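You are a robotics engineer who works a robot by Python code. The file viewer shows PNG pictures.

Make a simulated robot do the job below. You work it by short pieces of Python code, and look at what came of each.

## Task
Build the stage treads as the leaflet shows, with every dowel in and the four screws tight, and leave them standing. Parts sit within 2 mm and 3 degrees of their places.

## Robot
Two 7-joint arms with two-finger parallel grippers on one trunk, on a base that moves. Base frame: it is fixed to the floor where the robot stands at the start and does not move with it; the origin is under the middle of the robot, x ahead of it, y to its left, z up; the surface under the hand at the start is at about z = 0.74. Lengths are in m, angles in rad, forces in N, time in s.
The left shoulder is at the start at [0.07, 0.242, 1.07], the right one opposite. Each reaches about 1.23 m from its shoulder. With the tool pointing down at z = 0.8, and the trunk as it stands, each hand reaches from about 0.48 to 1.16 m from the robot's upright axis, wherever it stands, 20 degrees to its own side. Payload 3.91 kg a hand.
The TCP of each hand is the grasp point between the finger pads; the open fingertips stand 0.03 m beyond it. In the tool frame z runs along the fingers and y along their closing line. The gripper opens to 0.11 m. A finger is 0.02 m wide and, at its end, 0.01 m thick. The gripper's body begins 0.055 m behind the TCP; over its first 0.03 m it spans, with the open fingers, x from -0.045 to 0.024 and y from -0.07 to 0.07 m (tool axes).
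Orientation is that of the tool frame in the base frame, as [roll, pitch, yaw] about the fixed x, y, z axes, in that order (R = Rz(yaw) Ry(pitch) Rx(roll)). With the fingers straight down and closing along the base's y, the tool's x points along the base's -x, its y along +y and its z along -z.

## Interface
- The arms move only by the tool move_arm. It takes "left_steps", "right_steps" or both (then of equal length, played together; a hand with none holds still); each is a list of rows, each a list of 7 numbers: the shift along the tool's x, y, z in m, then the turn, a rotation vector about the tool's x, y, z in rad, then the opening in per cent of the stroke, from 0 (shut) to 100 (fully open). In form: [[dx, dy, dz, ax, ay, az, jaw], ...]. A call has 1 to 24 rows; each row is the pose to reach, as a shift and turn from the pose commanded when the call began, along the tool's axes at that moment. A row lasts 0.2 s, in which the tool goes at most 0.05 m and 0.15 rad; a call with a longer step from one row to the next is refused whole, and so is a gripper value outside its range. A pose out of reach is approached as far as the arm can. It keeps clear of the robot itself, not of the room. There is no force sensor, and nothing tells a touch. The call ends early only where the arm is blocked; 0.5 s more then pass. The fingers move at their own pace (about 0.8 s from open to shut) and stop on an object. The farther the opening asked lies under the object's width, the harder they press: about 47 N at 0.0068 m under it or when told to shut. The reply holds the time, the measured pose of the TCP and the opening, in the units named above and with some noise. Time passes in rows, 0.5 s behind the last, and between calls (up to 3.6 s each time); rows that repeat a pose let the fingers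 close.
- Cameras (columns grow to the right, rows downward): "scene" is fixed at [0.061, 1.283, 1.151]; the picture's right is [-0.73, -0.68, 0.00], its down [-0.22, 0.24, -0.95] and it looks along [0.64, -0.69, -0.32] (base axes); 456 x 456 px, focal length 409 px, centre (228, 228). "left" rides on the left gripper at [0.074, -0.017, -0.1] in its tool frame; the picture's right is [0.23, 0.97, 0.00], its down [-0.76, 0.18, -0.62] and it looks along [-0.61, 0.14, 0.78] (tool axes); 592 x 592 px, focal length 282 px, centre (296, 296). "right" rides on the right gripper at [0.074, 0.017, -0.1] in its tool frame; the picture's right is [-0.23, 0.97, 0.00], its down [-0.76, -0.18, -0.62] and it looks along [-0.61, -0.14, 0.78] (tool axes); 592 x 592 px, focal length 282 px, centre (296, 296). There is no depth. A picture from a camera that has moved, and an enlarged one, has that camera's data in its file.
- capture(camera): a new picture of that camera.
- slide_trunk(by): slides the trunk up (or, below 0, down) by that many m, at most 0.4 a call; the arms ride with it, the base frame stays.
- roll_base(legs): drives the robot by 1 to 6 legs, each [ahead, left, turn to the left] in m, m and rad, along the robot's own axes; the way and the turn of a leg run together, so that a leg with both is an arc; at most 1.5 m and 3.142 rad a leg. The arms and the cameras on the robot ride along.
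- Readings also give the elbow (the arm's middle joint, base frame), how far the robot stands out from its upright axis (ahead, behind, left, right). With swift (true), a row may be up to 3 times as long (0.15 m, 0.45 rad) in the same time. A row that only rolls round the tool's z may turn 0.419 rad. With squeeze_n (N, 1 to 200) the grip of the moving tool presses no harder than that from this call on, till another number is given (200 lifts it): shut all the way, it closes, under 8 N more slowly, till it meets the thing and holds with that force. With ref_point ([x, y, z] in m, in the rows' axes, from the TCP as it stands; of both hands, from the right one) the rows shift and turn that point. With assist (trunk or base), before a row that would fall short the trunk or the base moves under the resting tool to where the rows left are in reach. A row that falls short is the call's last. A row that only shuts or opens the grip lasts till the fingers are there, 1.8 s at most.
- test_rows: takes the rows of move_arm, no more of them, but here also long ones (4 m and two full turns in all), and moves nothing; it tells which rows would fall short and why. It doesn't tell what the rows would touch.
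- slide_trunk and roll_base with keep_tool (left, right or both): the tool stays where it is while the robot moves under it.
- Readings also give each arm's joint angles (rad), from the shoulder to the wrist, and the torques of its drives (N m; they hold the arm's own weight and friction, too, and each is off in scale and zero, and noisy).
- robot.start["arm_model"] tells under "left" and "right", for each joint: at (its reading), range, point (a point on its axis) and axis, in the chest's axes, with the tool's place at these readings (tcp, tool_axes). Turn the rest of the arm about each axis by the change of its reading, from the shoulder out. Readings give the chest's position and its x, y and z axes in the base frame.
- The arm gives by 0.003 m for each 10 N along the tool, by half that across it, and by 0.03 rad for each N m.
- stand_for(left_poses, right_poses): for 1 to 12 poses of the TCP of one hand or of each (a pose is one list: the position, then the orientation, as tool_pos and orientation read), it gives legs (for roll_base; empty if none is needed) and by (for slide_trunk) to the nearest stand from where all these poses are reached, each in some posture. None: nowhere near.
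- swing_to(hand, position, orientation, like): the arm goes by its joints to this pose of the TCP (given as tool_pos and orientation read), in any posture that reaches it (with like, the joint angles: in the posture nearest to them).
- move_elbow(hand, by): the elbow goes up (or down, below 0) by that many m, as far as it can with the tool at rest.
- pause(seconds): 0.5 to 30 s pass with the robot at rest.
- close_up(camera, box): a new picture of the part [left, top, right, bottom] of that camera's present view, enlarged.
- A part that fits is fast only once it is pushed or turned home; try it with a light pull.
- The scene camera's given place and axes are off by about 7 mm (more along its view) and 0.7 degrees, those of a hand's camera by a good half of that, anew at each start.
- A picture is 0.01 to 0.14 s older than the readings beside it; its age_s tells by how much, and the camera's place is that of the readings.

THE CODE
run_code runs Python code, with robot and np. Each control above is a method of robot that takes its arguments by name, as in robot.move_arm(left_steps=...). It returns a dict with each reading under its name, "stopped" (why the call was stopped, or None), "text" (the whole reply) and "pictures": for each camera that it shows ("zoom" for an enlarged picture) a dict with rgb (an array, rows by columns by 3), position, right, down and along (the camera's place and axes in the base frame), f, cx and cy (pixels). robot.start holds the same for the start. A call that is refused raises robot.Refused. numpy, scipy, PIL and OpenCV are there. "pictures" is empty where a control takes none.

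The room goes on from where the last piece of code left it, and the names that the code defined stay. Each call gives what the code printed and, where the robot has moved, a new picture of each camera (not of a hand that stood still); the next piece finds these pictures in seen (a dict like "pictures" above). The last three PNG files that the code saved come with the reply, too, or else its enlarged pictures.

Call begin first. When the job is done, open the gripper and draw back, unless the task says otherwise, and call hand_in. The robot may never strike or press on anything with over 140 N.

Request:
begin()

```text
The code runs in /workdir/runs/start0.
clock: 0.0
left_tool_pos: [0.4794, 0.5923, 1.0899]
left_orientation: [-3.141, -0.003, -3.141]
left_gripper_width: 0.1102
left_joint angles: [-0.883, 1.491, 1.391, 2.131, 1.805, -2.019, 0.538]
left_joint torques: [13.4, 27.76, 15.64, -3.72, 0.08, 0.06, 0.2]
left_elbow: [0.0709, 0.7838, 1.062]
right_tool_pos: [0.6412, 0.0054, 1.012]
right_orientation: [-3.14, 0.0, -3.14]
right_gripper_width: 0.1099
right_joint angles: [1.379, 0.449, -1.075, 1.995, 1.569, -2.012, 1.501]
right_joint torques: [47.11, 0.81, 12.35, 2.39, -0.15, -0.05, 0.03]
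right_elbow: [0.5652, -0.4466, 0.9895]
trunk travel left (down, up): [-0.515, 0.425]
robot x, y, heading: [-0.0022, -0.0001, -0.004]
stands out: [0.689, 0.27, 0.869, 0.534]
chest position: [0.0077, 0.0028, 1.0692]
chest axes: [[1.0, 0.0, -0.0073], [0.0, 1.0, -0.0037], [0.0073, 0.0037, 1.0]]
at 0 s; pictures: scene, right, left
```

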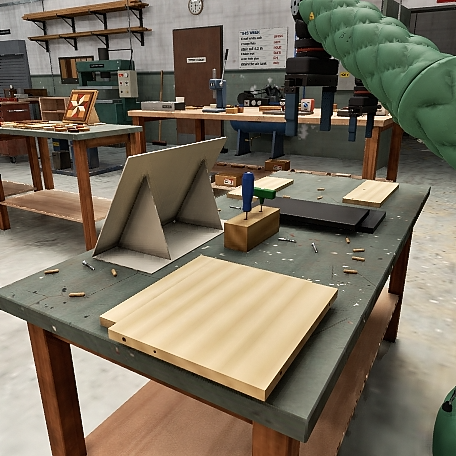

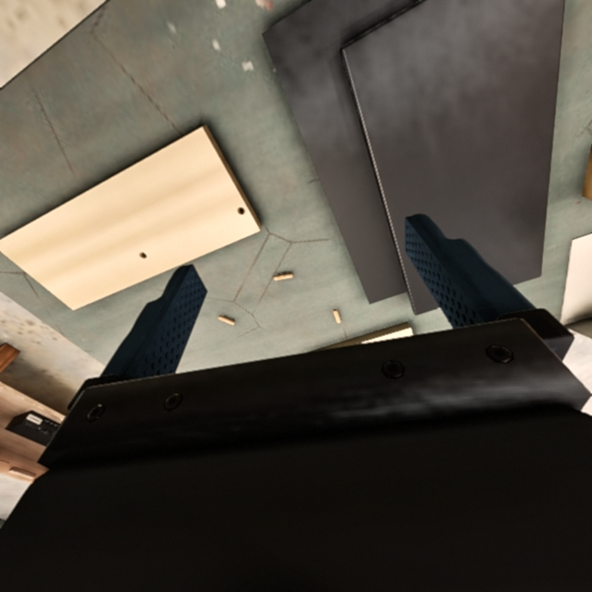

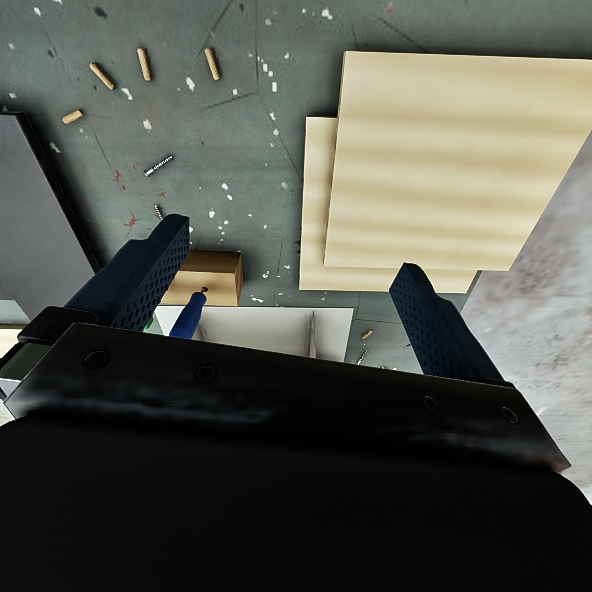

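```python
import time
for k,v in robot.start.items():
    if k not in('pictures',): print(k, ':', v)
for k,v in robot.start['pictures'].items():
    print(k, {a:b for a,b in v.items() if a!='rgb'})
print([m for m in dir(robot) if not m.startswith('_')])
r=robot.close_up(camera='scene', box=[0,120,228,348])
r=robot.close_up(camera='scene', box=[200,130,440,370])
print(r.keys())
```

```text
stopped : None
text : clock: 0.0
left_tool_pos: [0.4794, 0.5923, 1.0899]
left_orientation: [-3.141, -0.003, -3.141]
left_gripper_width: 0.1102
left_joint angles: [-0.883, 1.491, 1.391, 2.131, 1.805, -2.019, 0.538]
left_joint torques: [13.4, 27.76, 15.64, -3.72, 0.08, 0.06, 0.2]
left_elbow: [0.0709, 0.7838, 1.062]
right_tool_pos: [0.6412, 0.0054, 1.012]
right_orientation: [-3.14, 0.0, -3.14]
right_gripper_width: 0.1099
right_joint angles: [1.379, 0.449, -1.075, 1.995, 1.569, -2.012, 1.501]
right_joint torques: [47.11, 0.81, 12.35, 2.39, -0.15, -0.05, 0.03]
right_elbow: [0.5652, -0.4466, 0.9895]
trunk travel left (down, up): [-0.515, 0.425]
robot x, y, heading: [-0.0022, -0.0001, -0.004]
stands out: [0.689, 0.27, 0.869, 0.534]
chest position: [0.0077, 0.0028, 1.0692]
chest axes: [[1.0, 0.0, -0.0073], [0.0, 1.0, -0.0037], [0.0073, 0.0037, 1.0]]
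clock : 0.0
left_tool_pos : [0.4794, 0.5923, 1.0899]
left_orientation : [-3.141, -0.003, -3.141]
left_gripper_width : 0.1102
left_joint angles : [-0.883, 1.491, 1.391, 2.131, 1.805, -2.019, 0.538]
left_joint torques : [13.4, 27.76, 15.64, -3.72, 0.08, 0.06, 0.2]
left_elbow : [0.0709, 0.7838, 1.062]
right_tool_pos : [0.6412, 0.0054, 1.012]
right_orientation : [-3.14, 0.0, -3.14]
right_gripper_width : 0.1099
right_joint angles : [1.379, 0.449, -1.075, 1.995, 1.569, -2.012, 1.501]
right_joint torques : [47.11, 0.81, 12.35, 2.39, -0.15, -0.05, 0.03]
right_elbow : [0.5652, -0.4466, 0.9895]
trunk travel left (down, up) : [-0.515, 0.425]
robot x, y, heading : [-0.0022, -0.0001, -0.004]
stands out : [0.689, 0.27, 0.869, 0.534]
chest position : [0.0077, 0.0028, 1.0692]
chest axes : [[1.0, 0.0, -0.0073], [0.0, 1.0, -0.0037], [0.0073, 0.0037, 1.0]]
arm_model : {'left': {'at': [-0.88383, 1.49069, 1.3912, 2.1307, 1.80397, -2.01935, 0.53686], 'range': [[-1.15192, 2.96706], [-0.40143, 2.56563], [-2.56563, 2.56563], [0.03491, 2.51327], [-2.86234, 2.86234], [-2.00713, 2.00713], [-3.00197, 3.00197]], 'point': [[0.0622, 0.1519, 0.0017], [0.0622, 0.2386, 0.0021], [0.0522, 0.4003, -0.0056], [0.0612, 0.7806, -0.0054], [0.199, 0.7393, 0.0732], [0.4598, 0.5817, 0.2228], [0.4606, 0.5821, 0.1678]], 'axis': [[0.0, -1.0, -0.0037], [0.6398, 0.0028, -0.7685], [0.0615, -0.997, 0.0475], [0.4927, -0.0111, -0.8701], [-0.7682, 0.4643, -0.4409], [-0.5116, -0.8591, -0.0132], [-0.0137, -0.0073, 0.9999]], 'slides': [False, False, False, False, False, False, False], 'tcp': [0.4624, 0.5831, 0.0328], 'tool_axes': [[-0.9999, 0.0004, -0.0137], [0.0003, 1.0, 0.0073], [0.0137, 0.0073, -0.9999]]}, 'right': {'at': [1.37864, 0.4482, -1.07565, 1.99491, 1.56905, -2.01167, 1.50151], 'range': [[-1.15192, 2.96706], [-0.40143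, 2.56563], [-2.56563, 2.56563], [0.03491, 2.51327], [-2.86234, 2.86234], [-2.00713, 2.00713], [-3.00197, 3.00197]], 'point': [[0.0622, -0.1598, 0.0006], [0.0622, -0.2464, 0.0003], [0.2059, -0.3166, -0.0269], [0.5584, -0.4511, -0.0753], [0.6045, -0.31, -0.0057], [0.6237, -0.0046, 0.1414], [0.6245, -0.0043, 0.0864]], 'axis': [[0.0, -1.0, -0.0037], [-0.1839, 0.0036, -0.9829], [0.8858, -0.4328, -0.1673], [-0.0407, -0.4316, 0.9012], [0.0566, 0.8995, 0.4333], [0.9975, -0.0695, 0.0138], [0.0142, 0.0064, -0.9999]], 'slides': [False, False, False, False, False, False, False], 'tcp': [0.6264, -0.0034, -0.0486], 'tool_axes': [[-0.9999, 0.0001, -0.0142], [0.0, 1.0, 0.0064], [0.0142, 0.0064, -0.9999]]}}
scene {'position': array([0.061, 1.283, 1.151]), 'right': array([-0.7338, -0.6793,  0.    ]), 'down': array([-0.2186,  0.2361, -0.9468]), 'along': array([ 0.6432, -0.6948, -0.3218]), 'f': 409.0, 'cx': 228.0, 'cy': 228.0, 'age_s': 0.056}
right {'position': array([0.5669, 0.0207, 1.1108]), 'right': array([ 2.273e-01,  9.738e-01, -5.000e-04]), 'down': array([ 0.7614, -0.1774,  0.6236]), 'along': array([ 0.6071, -0.1421, -0.7817]), 'f': 282.2, 'cx': 296.0, 'cy': 296.0, 'age_s': 0.018}
left {'position': array([0.4062, 0.5743, 1.19  ]), 'right': array([-2.279e-01,  9.736e-01,  3.000e-04]), 'down': array([0.7621, 0.1781, 0.6224]), 'along': array([ 0.606 ,  0.1421, -0.7827]), 'f': 282.2, 'cx': 296.0, 'cy': 296.0, 'age_s': 0.021}
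['Refused', 'start']
dict_keys(['stopped', 'text', '1.90 times; it has an f, cx and cy of its own', 'pictures'])
at 0 s; pictures: 002_zoom.png, 003_zoom.png
```

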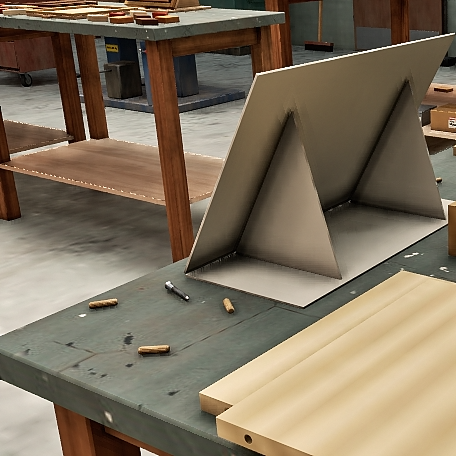

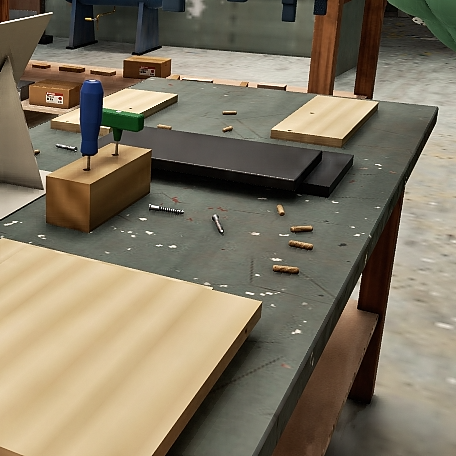

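```python
lib = r'''
import numpy as np, cv2, time, json, pickle
from scipy.spatial.transform import Rotation as Rot
from PIL import Image, ImageDraw
np.set_printoptions(precision=4, suppress=True, linewidth=150)
def A(*a): return np.array(a,dtype=float)
def unit(v): v=np.array(v,float); return v/np.linalg.norm(v)
def rpy2R(o): return Rot.from_euler('xyz',o).as_matrix()
def R2rpy(R): return Rot.from_matrix(R).as_euler('xyz')
def rv2R(v): return Rot.from_rotvec(v).as_matrix()
def R2rv(R): return Rot.from_matrix(R).as_rotvec()
def Rz(a): return rv2R([0,0,a])
def Ry(a): return rv2R([0,a,0])
def Rx(a): return rv2R([a,0,0])
D=np.deg2rad
RD=np.array([[-1.,0,0],[0,1,0],[0,0,-1]])
def ray(p,u,v):
    d=np.array(p['along'])+np.array(p['right'])*(u-p['cx'])/p['f']+np.array(p['down'])*(v-p['cy'])/p['f']
    return d/np.linalg.norm(d)
def onz(p,u,v,z=0.74):
    d=ray(p,u,v); o=np.array(p['position']); return o+d*(z-o[2])/d[2]
def onplane(p,u,v,p0,n):
    d=ray(p,u,v); o=np.array(p['position']); return o+d*np.dot(np.array(p0)-o,n)/np.dot(d,n)
def proj(p,X):
    X=np.array(X,float)-np.array(p['position'])
    z=X@np.array(p['along'])
    return np.stack([p['cx']+p['f']*(X@np.array(p['right']))/z, p['cy']+p['f']*(X@np.array(p['down']))/z],-1)
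def tri(obs):
    M=np.zeros((3,3)); b=np.zeros(3)
    for p,u,v in obs:
        d=ray(p,u,v); P=np.eye(3)-np.outer(d,d); M+=P; b+=P@np.array(p['position'])
    X=np.linalg.solve(M,b)
    return X,[np.round(proj(p,X)-A(u,v),1) for p,u,v in obs]
def save(img,name):
    Image.fromarray(np.ascontiguousarray(img).astype(np.uint8)).save(name if name.endswith('.png') else name+'.png')
def ortho(p,x0,x1,y0,y1,z=0.74,res=0.001,grid=0.05):
    # picture: up = +x, left = +y
    xs=np.arange(x1,x0,-res); ys=np.arange(y1,y0,-res)
    X,Y=np.meshgrid(xs,ys,indexing='ij')
    P=np.stack([X,Y,np.full_like(X,z)],-1)
    uv=proj(p,P).astype(np.float32)
    bad=((P-np.array(p['position']))@np.array(p['along']))<=0
    uv[bad]=-100
    im=cv2.remap(np.ascontiguousarray(p['rgb']),uv[...,0]-0.5,uv[...,1]-0.5,cv2.INTER_CUBIC)
    if grid:
        for x in np.arange(np.ceil(x0/grid)*grid,x1,grid):
            r=int(round((x1-x)/res)); cv2.line(im,(0,r),(8,r),(255,0,0),1); cv2.putText(im,('%.3f'%x).rstrip('0'),(10,r+4),0,0.35,(255,255,0),1)
            for y in np.arange(np.ceil(y0/grid)*grid,y1,grid):
                c=int(round((y1-y)/res)); cv2.circle(im,(c,r),1,(255,0,0),-1)
        for y in np.arange(np.ceil(y0/grid)*grid,y1,grid):
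            c=int(round((y1-y)/res)); cv2.line(im,(c,0),(c,8),(255,0,0),1); cv2.putText(im,('%.3f'%y).rstrip('0'),(c-12,20),0,0.35,(255,255,0),1)
    return im
'''
open('/workdir/lib0.py','w').write(lib)
exec(lib)
P0=robot.start['pictures']
save(ortho(P0['scene'],0.2,1.3,-0.9,1.1,res=0.002,grid=0.1),'o1')
save(ortho(P0['left'],0.2,1.3,-0.9,1.1,res=0.002,grid=0.1),'o2')
save(ortho(P0['right'],0.2,1.3,-0.9,1.1,res=0.002,grid=0.1),'o3')
```

```text
at 0 s; pictures: o1.png, o2.png, o3.png
```

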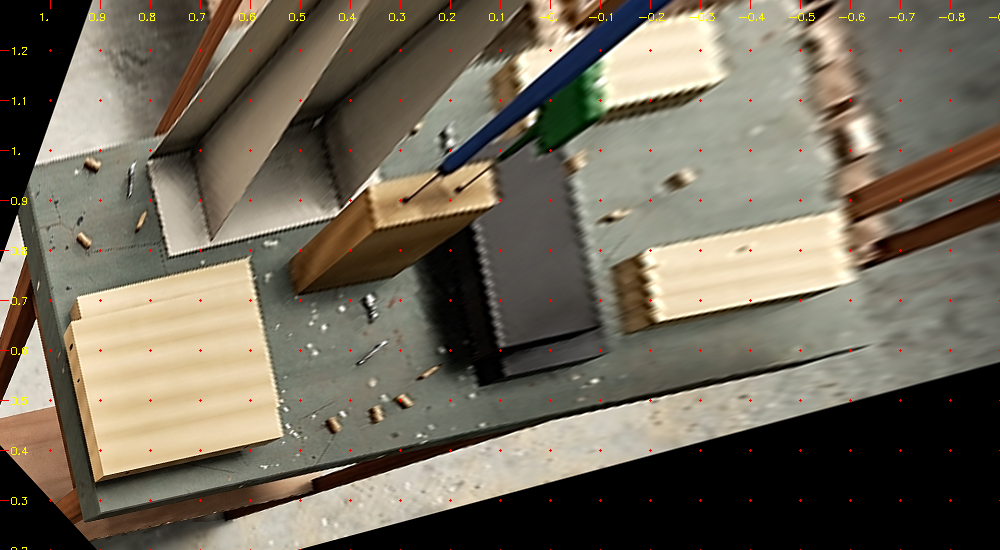

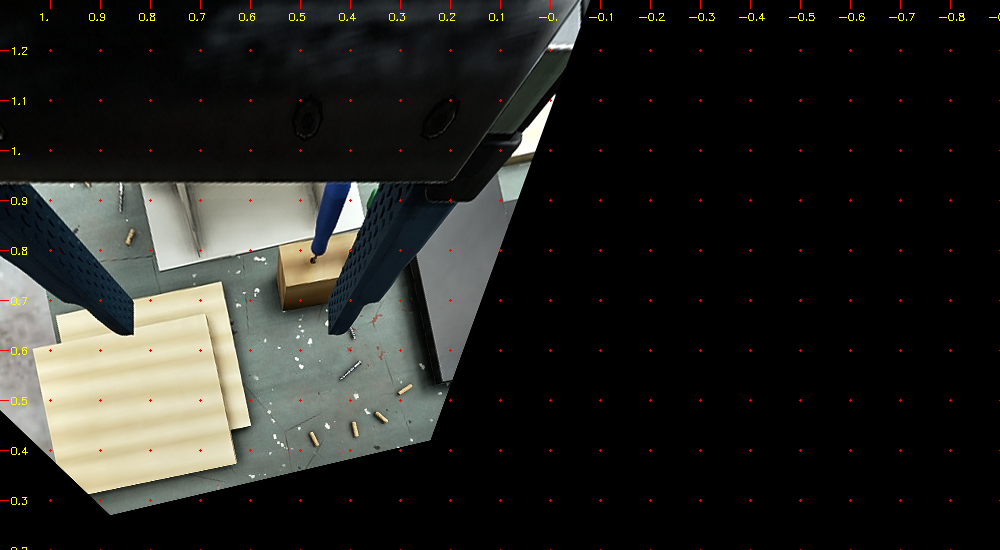

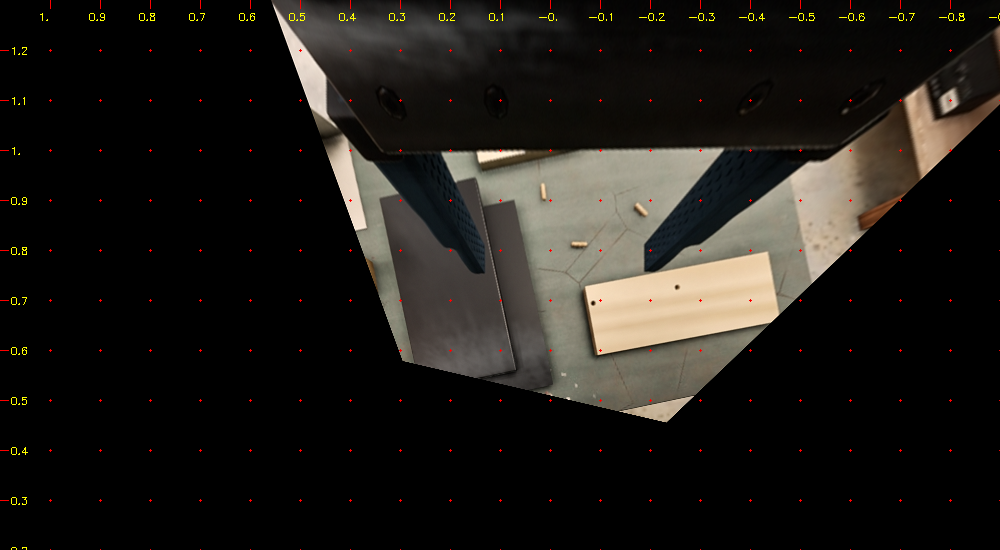

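```python
lib1 = r'''
ST={'r':None}
CMD={}
JAW={'left':100.,'right':100.}
def upd(r):
    if 'left_tool_pos' in r: ST['r']=r
    return r
def meas(h,r=None):
    r=r or ST['r']; return np.array(r[h+'_tool_pos'],float), rpy2R(r[h+'_orientation'])
def resync(h=None):
    for k in ([h] if h else ['left','right']): CMD[k]=meas(k)
def rd(t=0.5):
    return upd(robot.pause(seconds=t))
def show(h=None):
    r=ST['r']
    for k in ([h] if h else ['left','right']):
        print(k,'pos',np.array(r[k+'_tool_pos']),'rpy',np.round(np.rad2deg(r[k+'_orientation']),1),'w',r[k+'_gripper_width'],'q',np.round(r[k+'_joint angles'],2),'elb',np.round(r[k+'_elbow'],2))
    print('t',r['clock'],'base',r['robot x, y, heading'],'chest',r['chest position'],'stopped',r['stopped'])
AM=robot.start['arm_model']
def fk(h,q,allp=False):
    m=AM[h]; R=np.eye(3); t=np.zeros(3); pts=[]; axs=[]
    for i in range(7):
        a=unit(m['axis'][i]); p=np.array(m['point'][i])
        pts.append(R@p+t); axs.append(R@a)
        Ri=rv2R(a*(q[i]-m['at'][i]))
        t=R@(p-Ri@p)+t; R=R@Ri
    P=R@np.array(m['tcp'])+t; RR=R@np.array(m['tool_axes']).T
    if allp: return P,RR,np.array(pts),np.array(axs)
    return P,RR
def chest(r=None):
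    r=r or ST['r']; C=np.array(r['chest axes']).T; U,_,V=np.linalg.svd(C); return np.array(r['chest position']),U@V
def rows_for(h,poses,jaws):
    p0,R0=CMD[h]; rows=[]
    for (p,R),j in zip(poses,jaws):
        rows.append([float(x) for x in np.r_[R0.T@(p-p0),R2rv(R0.T@R),j]])
    return rows
def interp(p0,R0,p1,R1,step=0.04,rstep=0.12,nmin=1):
    rv=R2rv(R0.T@R1); n=int(max(nmin,np.ceil(np.linalg.norm(p1-p0)/step-1e-9),np.ceil(np.linalg.norm(rv)/rstep-1e-9)))
    return [(p0+(p1-p0)*i/n,R0@rv2R(rv*i/n)) for i in range(1,n+1)]
def play(paths,jaws=None,verbose=True,**kw):
    # paths: {hand:[(p,R),...]}
    n=max(len(v) for v in paths.values())
    paths={h:list(v)+[v[-1]]*(n-len(v)) for h,v in paths.items()}
    jw={}
    for h in paths:
        j=(jaws or {}).get(h); j=JAW[h] if j is None else j
        jw[h]=list(j) if np.ndim(j) else [j]*n
    for i in range(0,n,24):
        args={h+'_steps':rows_for(h,paths[h][i:i+24],jw[h][i:i+24]) for h in paths}
        r=upd(robot.move_arm(**args,**kw))
        for h in paths:
            CMD[h]=paths[h][min(i+24,n)-1]; JAW[h]=jw[h][min(i+24,n)-1]
        if r['stopped']:
            print('STOPPED:',r['stopped'])
            for h in paths: resync(h)
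            return r
    for h in paths:
        p,R=meas(h); e=p-CMD[h][0]; er=R2rv(R@CMD[h][1].T)
        if verbose and (np.linalg.norm(e)>0.003 or np.linalg.norm(er)>0.02): print('off',h,e,er)
    return r
def go(h,p=None,R=None,jaw=None,step=0.04,rstep=0.12,hold=0,**kw):
    p0,R0=CMD[h]; p=p0 if p is None else np.array(p,float); R=R0 if R is None else R
    path=interp(p0,R0,p,R,step,rstep)+[(p,R)]*hold
    return play({h:path},{h:jaw},**kw)
def rel(h,d,**kw): return go(h,CMD[h][0]+np.array(d,float),**kw)
def grip(h,jaw,**kw):
    r=go(h,jaw=jaw,**kw); return r[h+'_gripper_width']
def trunk(by,**kw):
    r=upd(robot.slide_trunk(by=by,**kw)); resync(); return r
def roll(legs,**kw):
    r=upd(robot.roll_base(legs=legs,**kw)); resync()
    if r['stopped']: print('STOPPED',r['stopped'])
    return r
def swing(h,p,R,like=None):
    kw={} if like is None else {'like':[float(x) for x in like]}
    r=upd(robot.swing_to(hand=h,position=[float(x) for x in p],orientation=[float(x) for x in R2rpy(R)],**kw))
    if r['stopped']: print('STOPPED',r['stopped']); resync(h)
    else: CMD[h]=(np.array(p,float),R)
    return r
def test(h,p,R):
    r=robot.test_rows(**{h+'_steps':rows_for(h,[(np.array(p,float),R)],[JAW[h]])}); return r['text']
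PICS={}
def cap(c,name=None):
    r=robot.capture(camera=c); p=r['pictures'][c]
    if name: PICS[name]=p
    return p
def zoom(c,box,name=None):
    r=robot.close_up(camera=c,box=[int(b) for b in box]); p=r['pictures']['zoom']
    if name: PICS[name]=p
    return p
'''
open('/workdir/lib1.py','w').write(lib1)
exec(lib1)
rs=[rd() for i in range(4)]
for r in rs: print(r['left_tool_pos'],r['left_orientation'],r['robot x, y, heading'],r['chest position'],r['left_joint torques'])
resync()
c,C=chest()
for h in ['left','right']:
    p,R=fk(h,ST['r'][h+'_joint angles']); print(h,c+C@p,meas(h)[0],R2rv((C@R).T@meas(h)[1]))
r=trunk(0.25); show(); print(r['text'])
```

```text
[0.479, 0.5921, 1.09] [-3.139, -0.003, -3.141] [-0.0022, -0.0001, -0.004] [0.0077, 0.0028, 1.0692] [13.92, 28.07, 15.93, -3.89, 0.09, -0.08, 0.14]
[0.4791, 0.5921, 1.09] [-3.139, -0.003, -3.141] [-0.0022, -0.0001, -0.004] [0.0077, 0.0028, 1.0692] [13.6, 28.28, 15.54, -3.5, 0.2, -0.08, -0.02]
[0.4791, 0.5921, 1.09] [-3.139, -0.003, -3.141] [-0.0022, -0.0001, -0.004] [0.0077, 0.0028, 1.0692] [13.78, 28.17, 15.23, -4.61, 0.25, -0.01, 0.09]
[0.4791, 0.5921, 1.09] [-3.139, -0.003, -3.141] [-0.0022, -0.0001, -0.004] [0.0077, 0.0028, 1.0692] [12.36, 28.21, 15.2, -3.47, 0.27, -0.07, 0.04]
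left [0.4702 0.5855 1.0968] [0.4791 0.5921 1.09  ] [ 0.0048  0.0094 -0.0012]
right [ 0.6336 -0.0013  1.0165] [0.6413 0.0054 1.0122] [ 0.0045  0.0078 -0.0011]
left pos [0.4797 0.5928 1.339 ] rpy [-179.9   -0.2 -180. ] w 0.1102 q [-0.85  1.49  1.36  2.13  1.8  -2.02  0.54] elb [0.07 0.78 1.31]
right pos [0.6425 0.0051 1.2606] rpy [-179.9   -0.1 -179.9] w 0.1099 q [ 1.38  0.45 -1.07  2.    1.57 -2.02  1.5 ] elb [ 0.57 -0.45  1.24]
t 5.7 base [-0.0022, -0.0001, -0.004] chest [0.0104, 0.0042, 1.3175] stopped None
clock: 5.7
left_tool_pos: [0.4797, 0.5928, 1.339]
left_orientation: [-3.139, -0.003, -3.141]
left_gripper_width: 0.1102
left_joint angles: [-0.853, 1.487, 1.365, 2.133, 1.805, -2.025, 0.539]
left_joint torques: [13.24, 28.65, 15.53, -3.38, 0.41, -0.18, 0.07]
left_elbow: [0.071, 0.7846, 1.3062]
right_tool_pos: [0.6425, 0.0051, 1.2606]
right_orientation: [-3.14, -0.002, -3.14]
right_gripper_width: 0.1099
right_joint angles: [1.377, 0.449, -1.073, 1.997, 1.569, -2.016, 1.503]
right_joint torques: [46.3, -1.03, 13.12, 2.8, 0.22, -0.32, 0.25]
right_elbow: [0.5662, -0.4464, 1.2384]
trunk travel left (down, up): [-0.765, 0.175]
robot x, y, heading: [-0.0022, -0.0001, -0.004]
stands out: [0.691, 0.27, 0.871, 0.532]
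chest position: [0.0104, 0.0042, 1.3175]
chest axes: [[1.0, 0.0, -0.0077], [0.0, 1.0, -0.0038], [0.0077, 0.0038, 1.0]]
at 6 s; pictures: scene, right, left
```

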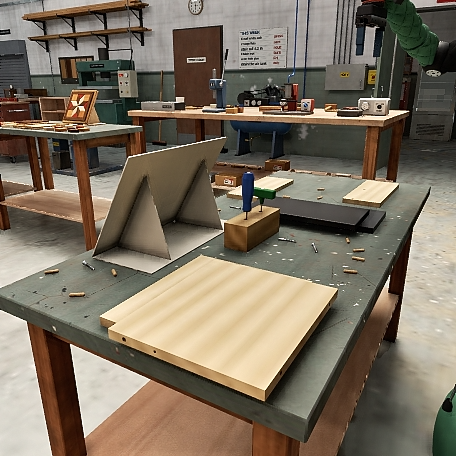

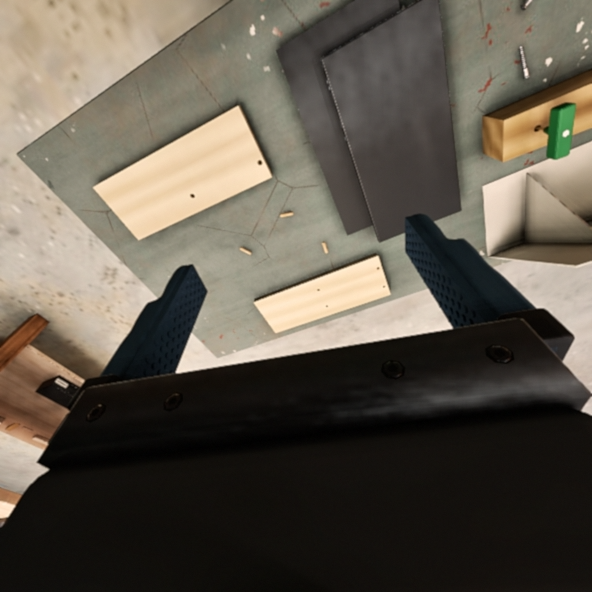

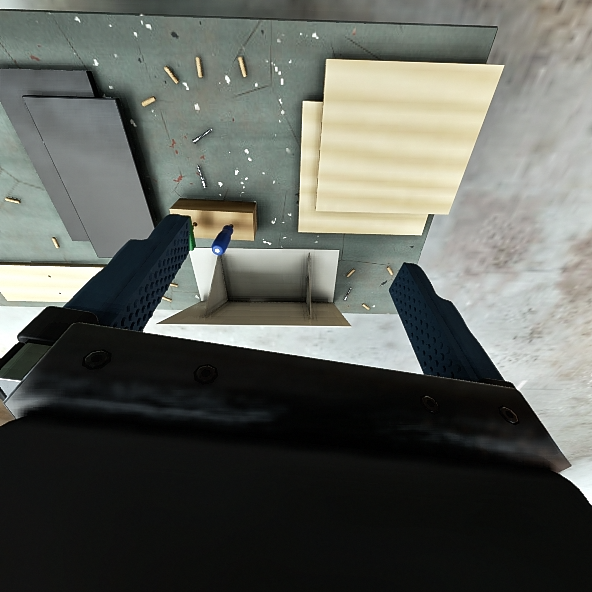

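```python
PICS['L1']=seen['left']; PICS['R1']=seen['right']; PICS['S1']=seen['scene']
L,S,Rr=PICS['L1'],PICS['S1'],PICS['R1']
print(tri([(S,128,156),(L,351,326)]))
print(tri([(S,226,137),(L,158,323)]))
print(onz(S,93,256),onz(S,152,273),onz(L,338,249),onz(L,193,248))
print('table corners',onz(L,497,26),onz(S,307,417),onz(Rr,18,154),onz(S,431,187),onz(Rr,220,357))
def ik(h,p,R,q0,c=None,C=None,iters=100,qref=None,margin=0.03):
    if c is None: c,C=chest()
    pt=C.T@(np.array(p)-c); Rt=C.T@R; q=np.array(q0,float); rg=np.array(AM[h]['range'])
    for i in range(iters):
        P,RR,pts,axs=fk(h,q,True)
        e=np.r_[pt-P,0.3*R2rv(Rt@RR.T)]
        if np.linalg.norm(e)<2e-4: break
        J=np.vstack([np.cross(axs,P-pts).T,0.3*axs.T])
        W=np.ones(7)
        for _ in range(3):
            Jw=J*W; dq=W*(Jw.T@np.linalg.solve(Jw@Jw.T+1e-4*np.eye(6),e))
            bad=((q>=rg[:,1]-margin-1e-6)&(dq>0))|((q<=rg[:,0]+margin+1e-6)&(dq<0))
            if not bad.any(): break
            W[bad]=0
        m=np.abs(dq).max()
        if m>0.3: dq*=0.3/m
        q=np.clip(q+dq,rg[:,0]+margin,rg[:,1]-margin)
    return q,np.linalg.norm(e)
for R in [Rz(np.pi)@RD, Ry(D(25))@Rz(np.pi)@RD]:
  for p in [(1.1,0.55,1.1),(1.2,0.55,1.1)]:
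    print(robot.stand_for(left_poses=[list(p)+list(R2rpy(R))])['text'])
```

```text
(array([0.7958, 0.7894, 1.0122]), [array([3.1, 2.7]), array([1.7, 3.5])])
(array([0.882 , 0.3906, 1.0132]), [array([3.3, 1.9]), array([2.3, 4.7])])
[0.9863 0.7999 0.74  ] [0.7899 0.7595 0.74  ] [0.7552 0.7762 0.74  ] [0.8437 0.3817 0.74  ]
table corners [0.2598 0.9114 0.74  ] [0.2778 0.895  0.74  ] [ 0.5675 -0.5535  0.74  ] [ 0.6061 -0.6292  0.74  ] [ 1.2474 -0.4026  0.74  ]
legs: [[0.15, 0.15, 0.0], [0.0, 0.0, -0.262]]
by: 0.0
legs: [[0.15, 0.225, 0.0], [0.0, 0.0, -0.524]]
by: 0.0
legs: [[0.15, 0.225, 0.0], [0.0, 0.0, -0.524]]
by: 0.0
legs: [[0.15, 0.225, 0.0], [0.0, 0.0, -0.524]]
by: 0.0
at 6 s; pictures: scene
```

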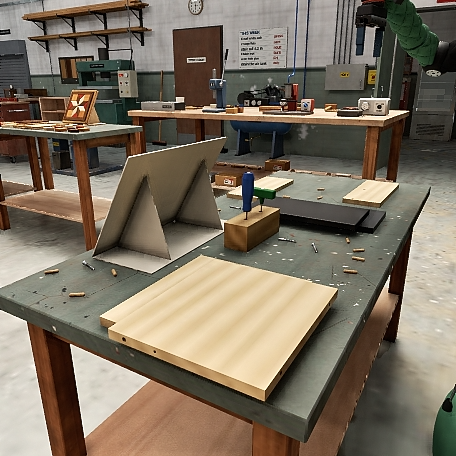

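```python
q0=ST['r']['left_joint angles']
for yaw in [np.pi*0.99,-np.pi*0.99, D(-165), D(-120), D(120)]:
    R=Rz(yaw)@RD
    for p in [(0.98,0.6,1.15)]:
        print(round(np.rad2deg(yaw)),p,ik('left',p,R,q0))
        print(test('left',p,R))
```

```text
178 (0.98, 0.6, 1.15) (array([-1.1219,  2.5356,  0.4229,  0.8954,  2.4812, -1.2113,  2.972 ]), np.float64(0.0148645085317734))
every row is in reach
-178 (0.98, 0.6, 1.15) (array([-1.1219,  2.4354,  0.6384,  1.03  ,  2.159 , -1.2182, -2.972 ]), np.float64(0.035817455804699375))
left hand would fall short: row 1 (row 1: joint 1, 7 at its end (1 is at the shoulder); short by 0.015 m and 0.087 rad; another posture of the arm reaches the last pose; with assist the robot looks for a place from which the rows are in reach)
-165 (0.98, 0.6, 1.15) (array([-1.1219,  2.5356,  0.4424,  0.908 ,  2.4368, -1.2122, -2.9573]), np.float64(0.007240116275832937))
every row is in reach
-120 (0.98, 0.6, 1.15) (array([-1.1219,  2.5356,  0.4425,  0.9081,  2.4367, -1.2122, -2.1718]), np.float64(0.007247794697861611))
every row is in reach
120 (0.98, 0.6, 1.15) (array([-1.1219,  2.5356,  0.4423,  0.908 ,  2.4368, -1.2121,  2.0168]), np.float64(0.007277649721712554))
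every row is in reach
at 6 s; pictures: scene
```

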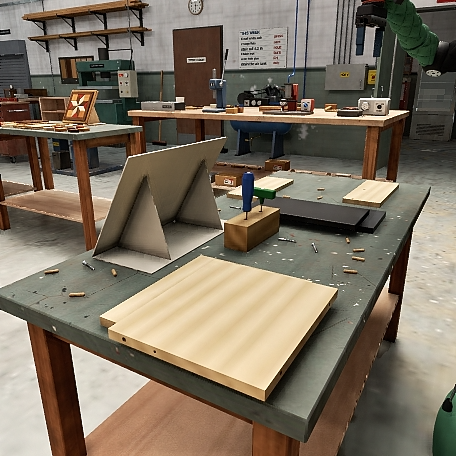

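```python
go('left',(0.8,0.6,1.28),Rz(D(90))@RD); show('left')
go('left',(0.98,0.6,1.18),Rz(D(178))@RD); show('left')
```

```text
off left [-0.0039 -0.0034  0.0049] [ 0.007  -0.0056  0.0008]
left pos [0.7961 0.5966 1.2849] rpy [-179.7    0.4  -90. ] w 0.1102 q [-0.85  2.06  0.87  1.51  1.87 -1.54  1.88] elb [0.29 0.71 1.49]
t 9.7 base [-0.0022, -0.0001, -0.004] chest [0.0135, 0.0049, 1.3204] stopped None
off left [-0.0013 -0.0062  0.0053] [-0.0006  0.001  -0.0021]
left pos [0.9787 0.5938 1.1853] rpy [180.    0.1  -2.1] w 0.1102 q [-1.06  2.54  0.42  0.93  2.45 -1.25  3.04] elb [0.48 0.53 1.51]
t 12.7 base [-0.0022, -0.0001, -0.004] chest [0.0153, 0.0011, 1.3191] stopped None
at 13 s; pictures: scene, left
```

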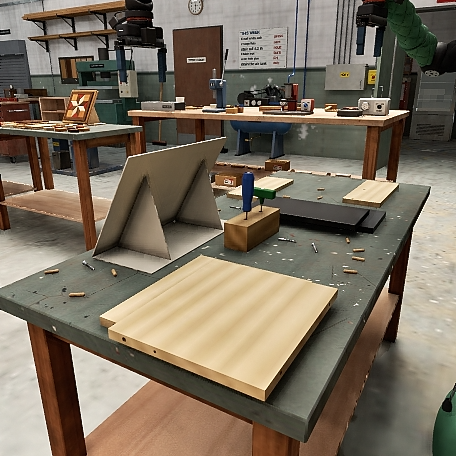

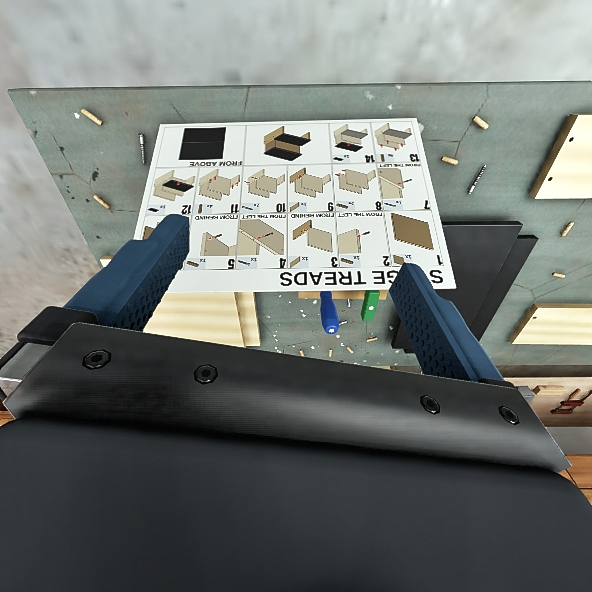

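```python
PICS['L2']=seen['left']
go('left',(0.975,0.6,1.14),Ry(D(8))@Rz(D(178))@RD); rd(1.0); show('left')
p=cap('left','L3')
```

```text
off left [-0.0009 -0.0033  0.0198] [-0.003  -0.0645 -0.0027]
left pos [0.9744 0.5966 1.1597] rpy [179.8   4.4  -2.2] w 0.1102 q [-1.11  2.55  0.44  0.89  2.44 -1.32  3.03] elb [0.49 0.53 1.49]
t 15.3 base [-0.0022, -0.0001, -0.004] chest [0.0145, 0.004, 1.3165] stopped None
at 15 s; pictures: scene, left
```

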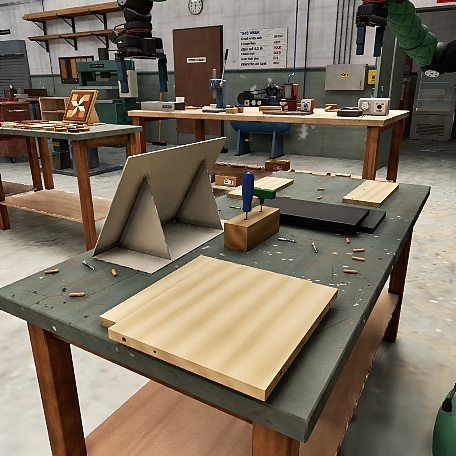

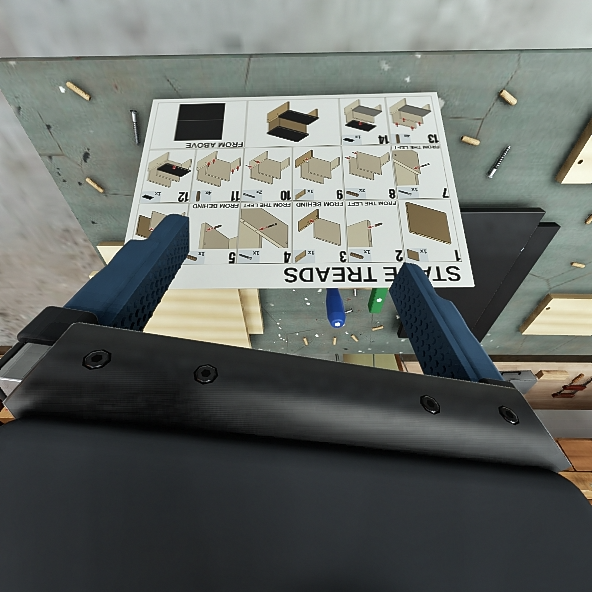

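```python
resync('left')
p=PICS['L3']
BL=onz(p,437,92,0.742); BR=onz(p,153,99,0.742); print(BL,BR)
TL,e=tri([(p,474,287),(PICS['L1'],158,323),(PICS['L2'],456,288)]); print(TL,e)
ex=unit(BR-BL); ey=TL-BL; ey-=ex*(ey@ex); H=np.linalg.norm(ey); ey=unit(ey); W=np.linalg.norm(BR-BL); print(W,H,ex,ey)
def rect(p,o,ex,ey,x0,x1,y0,y1,res):
    xs=np.arange(x0,x1,res); ys=np.arange(y1,y0,-res)
    X,Y=np.meshgrid(xs,ys); P=o+X[...,None]*ex+Y[...,None]*ey
    uv=proj(p,P).astype(np.float32); h,w=p['rgb'].shape[:2]
    m=(uv[...,0]>1)&(uv[...,0]<w-1)&(uv[...,1]>1)&(uv[...,1]<h-1)
    return cv2.remap(np.ascontiguousarray(p['rgb']),uv[...,0]-0.5,uv[...,1]-0.5,cv2.INTER_CUBIC),m
def tiles(c,box,size=98):
    out=[]
    nx=int(np.ceil((box[2]-box[0])/(size-4))); ny=int(np.ceil((box[3]-box[1])/(size-4)))
    for i in range(nx):
        for j in range(ny):
            x=min(box[0]+i*(size-4),592-size); y=min(box[1]+j*(size-4),592-size)
            out.append(zoom(c,[x,y,x+size,y+size]))
    return out
def mosaic(ts,*a):
    acc=None
    for t in ts:
        im,m=rect(t,*a)
        if acc is None: acc=np.zeros_like(im)
        acc[m]=im[m]
    return acc
ts=tiles('left',[110,88,480,295]); print(len(ts),ts[0]['rgb'].shape,ts[0]['f'])
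LEAF1=mosaic(ts,BL,ex,ey,0,W,0,H,0.0002); print(LEAF1.shape)
save(LEAF1,'leaf1')
h,w=LEAF1.shape[:2]
save(LEAF1[int(h*.06):int(h*.68),:w//2+20],'leaf1a'); save(LEAF1[int(h*.06):int(h*.68),w//2-20:],'leaf1b'); save(LEAF1[int(h*.62):],'leaf1c')
```

```text
[1.0312 0.4021 0.742 ] [0.9416 0.8172 0.742 ]
[0.8834 0.376  1.0053] [array([-3. , -1.3]), array([-3.4,  1.4]), array([-3.5, -0.7])]
0.4246186190235285 0.3030178502095592 [-0.2109  0.9775  0.    ] [-0.4838 -0.1044  0.869 ]
12 (592, 592, 3) 1704.8
(1516, 2124, 3)
at 15 s; pictures: leaf1a.png, leaf1b.png
```

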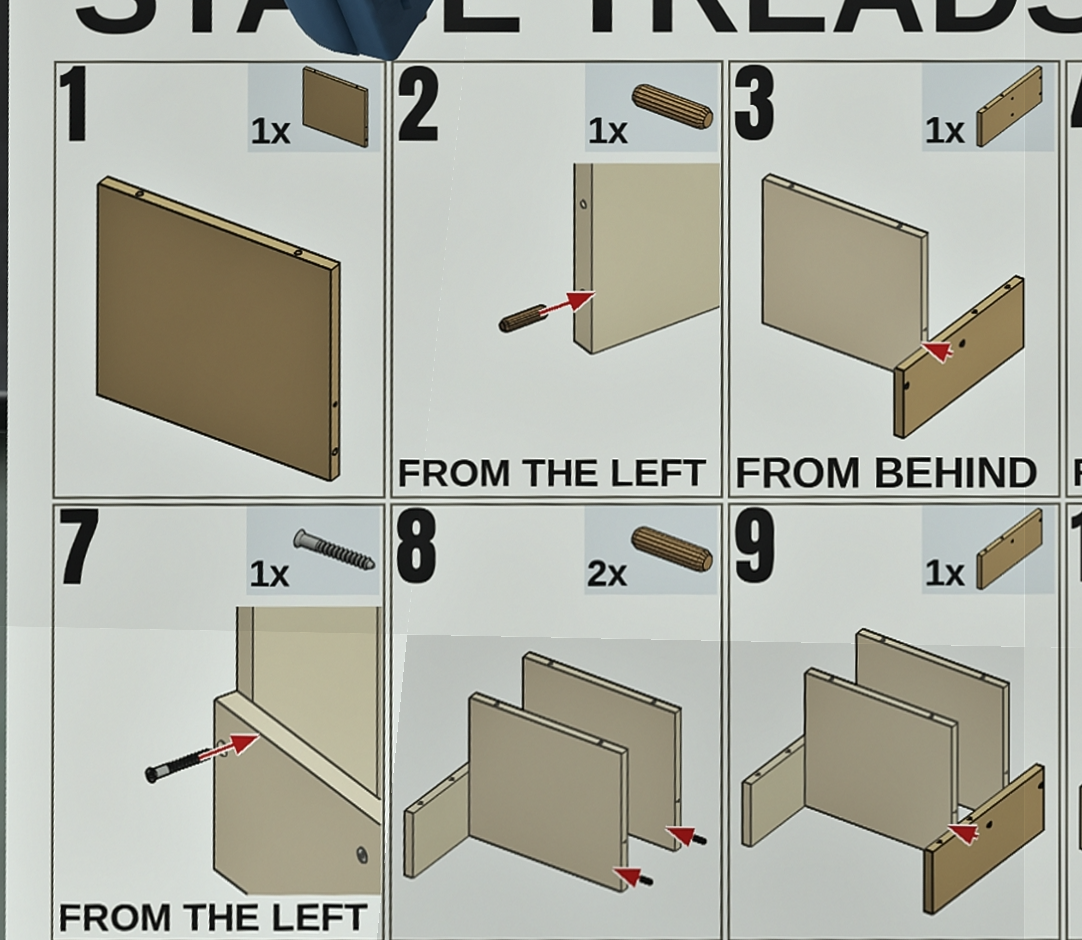

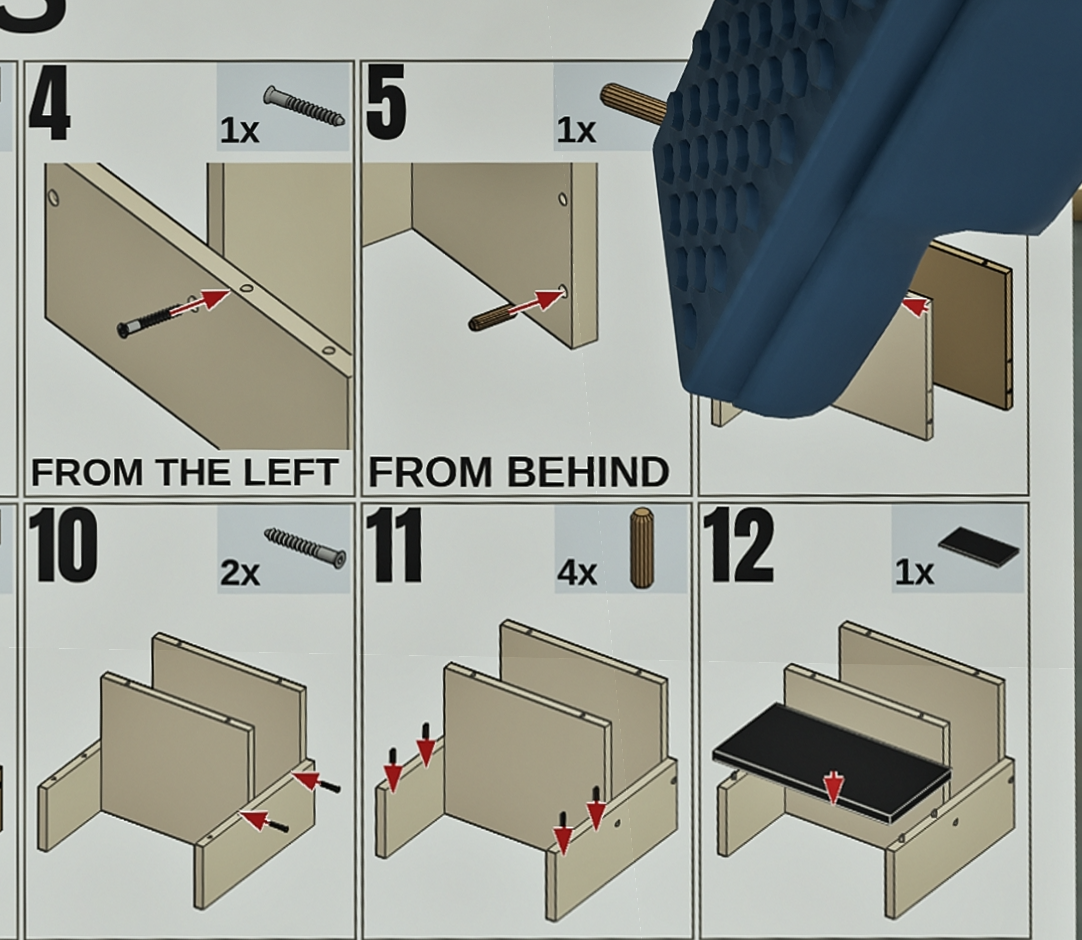

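```python
save(LEAF1[int(h*.66):,:w//2+20],'leaf1c');save(LEAF1[int(h*.66):,w//2-380:],'leaf1d')
go('left',(0.94,0.72,1.16),Ry(D(5))@Rz(D(178))@RD); rd(1.0); show('left')
ts=tiles('left',[180,88,400,295])
LEAF2=mosaic(ts,BL,ex,ey,W*0.6,W,H*0.3,H,0.0002); save(LEAF2,'leaf2')
```

```text
off left [ 0.0013 -0.0098  0.0006] [ 0.0026 -0.0023 -0.0032]
left pos [0.9412 0.7097 1.1606] rpy [-180.     4.9   -2.2] w 0.1102 q [-1.1   2.54  0.19  0.79  2.65 -1.31  2.8 ] elb [0.49 0.54 1.49]
t 18.3 base [-0.0022, -0.0001, -0.004] chest [0.0153, 0.0017, 1.3181] stopped None
at 18 s; pictures: scene, left, leaf1c.png, leaf1d.png, leaf2.png
```

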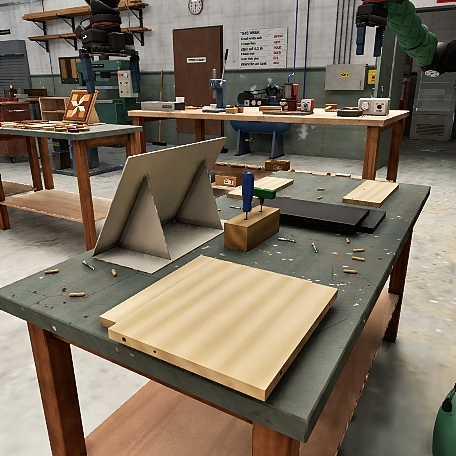

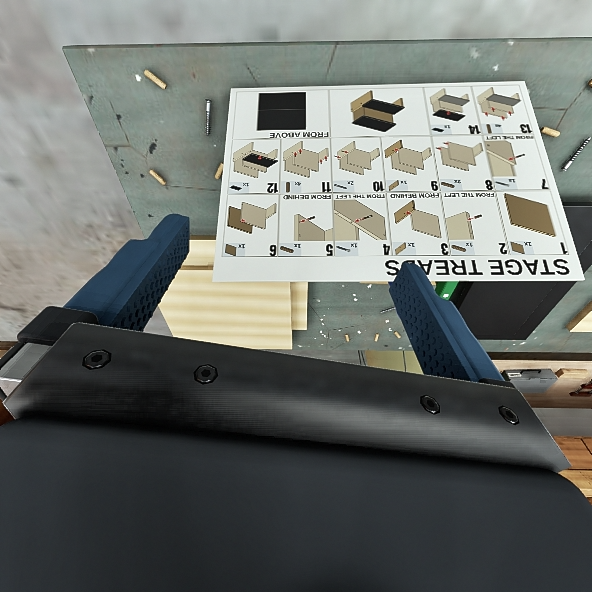

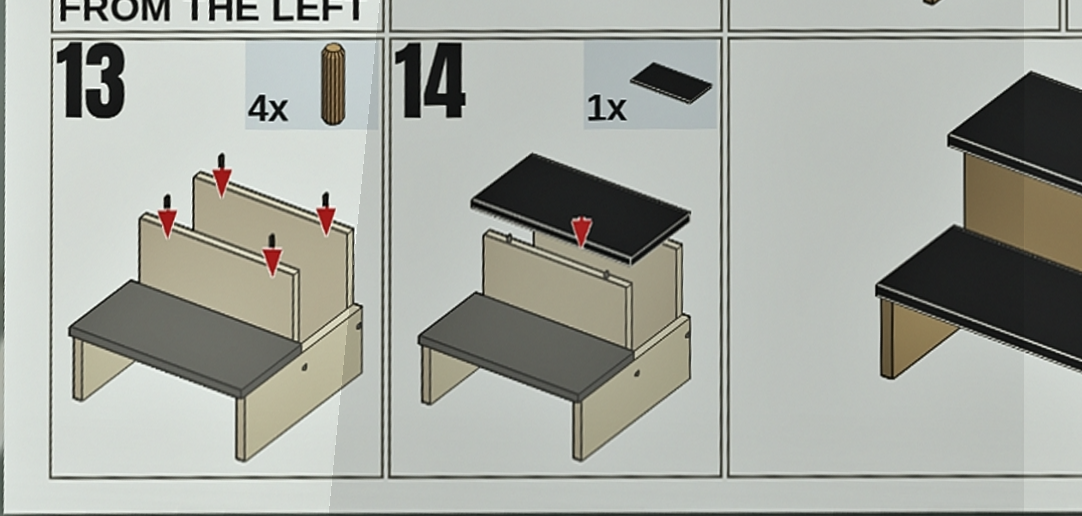

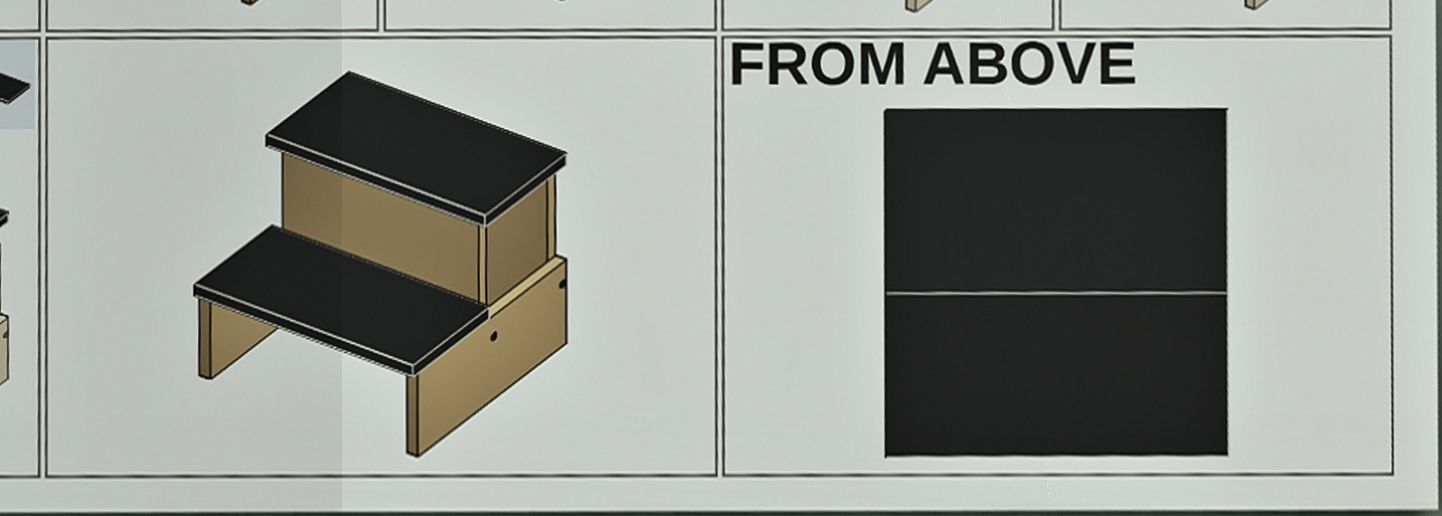

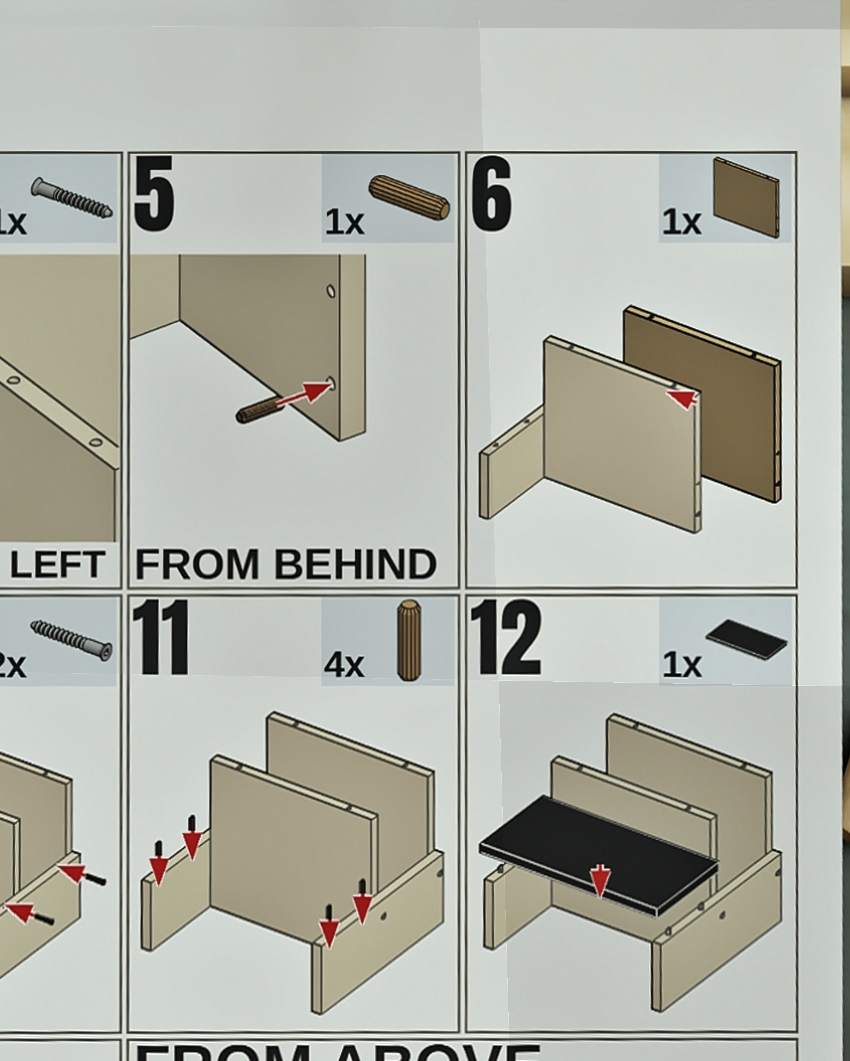

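```python
lib2=r'''
def ik(h,p,R,q0,c=None,C=None,iters=100,margin=0.03,center=0.0):
    if c is None: c,C=chest()
    pt=C.T@(np.array(p)-c); Rt=C.T@R; q=np.array(q0,float); rg=np.array(AM[h]['range']); mid=rg.mean(1); half=(rg[:,1]-rg[:,0])/2
    for i in range(iters):
        P,RR,pts,axs=fk(h,q,True)
        e=np.r_[pt-P,0.3*R2rv(Rt@RR.T)]
        if np.linalg.norm(e)<2e-4 and (center==0 or i>iters*0.6): break
        J=np.vstack([np.cross(axs,P-pts).T,0.3*axs.T])
        W=np.ones(7)
        for _ in range(3):
            Jw=J*W; Ji=Jw.T@np.linalg.inv(Jw@Jw.T+1e-4*np.eye(6)); dq=W*(Ji@e)
            bad=((q>=rg[:,1]-margin-1e-6)&(dq>0))|((q<=rg[:,0]+margin+1e-6)&(dq<0))
            if not bad.any(): break
            W[bad]=0
        if center and i<iters*0.6:
            g=-((q-mid)/half)**5; g[6]*=0.3
            Jp=np.linalg.pinv(J); dq+=center*(np.eye(7)-Jp@J)@g
        m=np.abs(dq).max()
        if m>0.3: dq*=0.3/m
        q=np.clip(q+dq,rg[:,0]+margin,rg[:,1]-margin)
    return q,np.linalg.norm(e)
def qmargin(h,q):
    rg=np.array(AM[h]['range']); return np.minimum(q-rg[:,0],rg[:,1]-q)
def iks(h,p,R,n=20,c=None,C=None,seed=0,show=True):
    if c is None: c,C=chest()
    rs=np.random.RandomState(seed); rg=np.array(AM[h]['range']); out=[]
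    for i in range(n):
        q0=rg[:,0]+rs.rand(7)*(rg[:,1]-rg[:,0]); q0[0]=rs.uniform(0,1.8); q0[1]=rs.uniform(0,1.3)
        q,e=ik(h,p,R,q0,c,C,iters=80,center=0.5)
        if e<1e-3 and not any(np.abs(q-o[1]).max()<0.5 for o in out):
            pts=fk(h,q,True)[2]; out.append((qmargin(h,q).min(),q,c+C@pts[3]))
    out.sort(key=lambda o:-o[0])
    if show:
        for m,q,el in out[:6]: print('  m %.2f'%m,np.round(q,2),'elb',np.round(el,2))
    return out
TH=D(11.86); RT=Rz(TH); OT=A(0.26,0.911,0.)
def T2B(u,v,z): return OT+RT@A(u,v,z)
def B2T(p): return RT.T@(np.array(p)-OT)
'''
open('/workdir/lib2.py','w').write(lib2); exec(lib2)
resync('left')
go('left',(0.7,0.6,1.25),Rz(D(90))@RD); go('left',(0.6,0.55,1.25),RD); show()
t=time.time(); o=iks('left',(0.6,0.55,1.25),RD); print(time.time()-t)
o=iks('left',(0.6,0.55,0.95),RD)
o=iks('right',(0.7,-0.1,0.95),RD)
```

```text
left pos [0.6018 0.5491 1.2488] rpy [ 179.7   -0.2 -179.9] w 0.1102 q [-0.24  1.82  0.34  2.03  1.82 -1.53  0.52] elb [0.14 0.76 1.45]
right pos [0.6421 0.0039 1.2604] rpy [-179.9   -0.1 -179.9] w 0.1099 q [ 1.38  0.45 -1.07  2.    1.57 -2.02  1.51] elb [ 0.56 -0.45  1.24]
t 25.4 base [-0.0022, -0.0001, -0.004] chest [0.0119, 0.0047, 1.3194] stopped None
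  m 0.50 [-0.16  1.97  0.14  2.01  1.91 -1.37  0.47] elb [0.14 0.74 1.53]
  m 0.23 [ 1.66  1.46 -1.43  2.01 -1.46  1.78 -2.58] elb [0.17 0.78 1.33]
  m 0.21 [ 1.52  1.46 -1.28  2.01  1.67 -1.79  0.56] elb [0.17 0.78 1.33]
  m 0.06 [ 2.21 -0.34  2.02  2.01  1.07  1.17  1.72] elb [0.5  0.09 1.62]
  m 0.03 [ 1.45 -0.37  1.2   2.01  1.54  1.92  1.52] elb [0.59 0.08 1.27]
  m 0.03 [ 1.45 -0.37  1.2   2.01 -1.6  -1.92 -1.62] elb [0.59 0.08 1.27]
1.213196039199829
  m 0.54 [ 0.65  1.41 -0.91  1.98  1.34 -1.39  0.54] elb [0.16 0.77 1.24]
  m 0.42 [ 1.02  1.43 -1.33  1.98 -1.76  1.32 -2.58] elb [0.17 0.77 1.27]
  m 0.39 [-0.76  2.02  0.16  1.98  1.64 -0.85  0.59] elb [0.27 0.73 1.47]
  m 0.13 [ 1.77 -0.28  2.16  1.98  1.59  1.01  1.49] elb [0.6  0.13 1.41]
  m 0.04 [ 2.09  0.03  2.52  1.98 -1.9  -0.55 -1.55] elb [0.56 0.28 1.56]
  m 0.03 [ 0.9  -0.37  1.2   1.98  2.12  1.87  1.74] elb [0.49 0.08 1.01]
  m 0.61 [ 1.41  0.68 -1.72  1.9  -1.77  1.38 -1.89] elb [ 0.51 -0.55  1.24]
  m 0.58 [ 1.35  0.68 -1.64  1.9   1.33 -1.43  1.24] elb [ 0.51 -0.55  1.22]
at 25 s; pictures: scene, left
```

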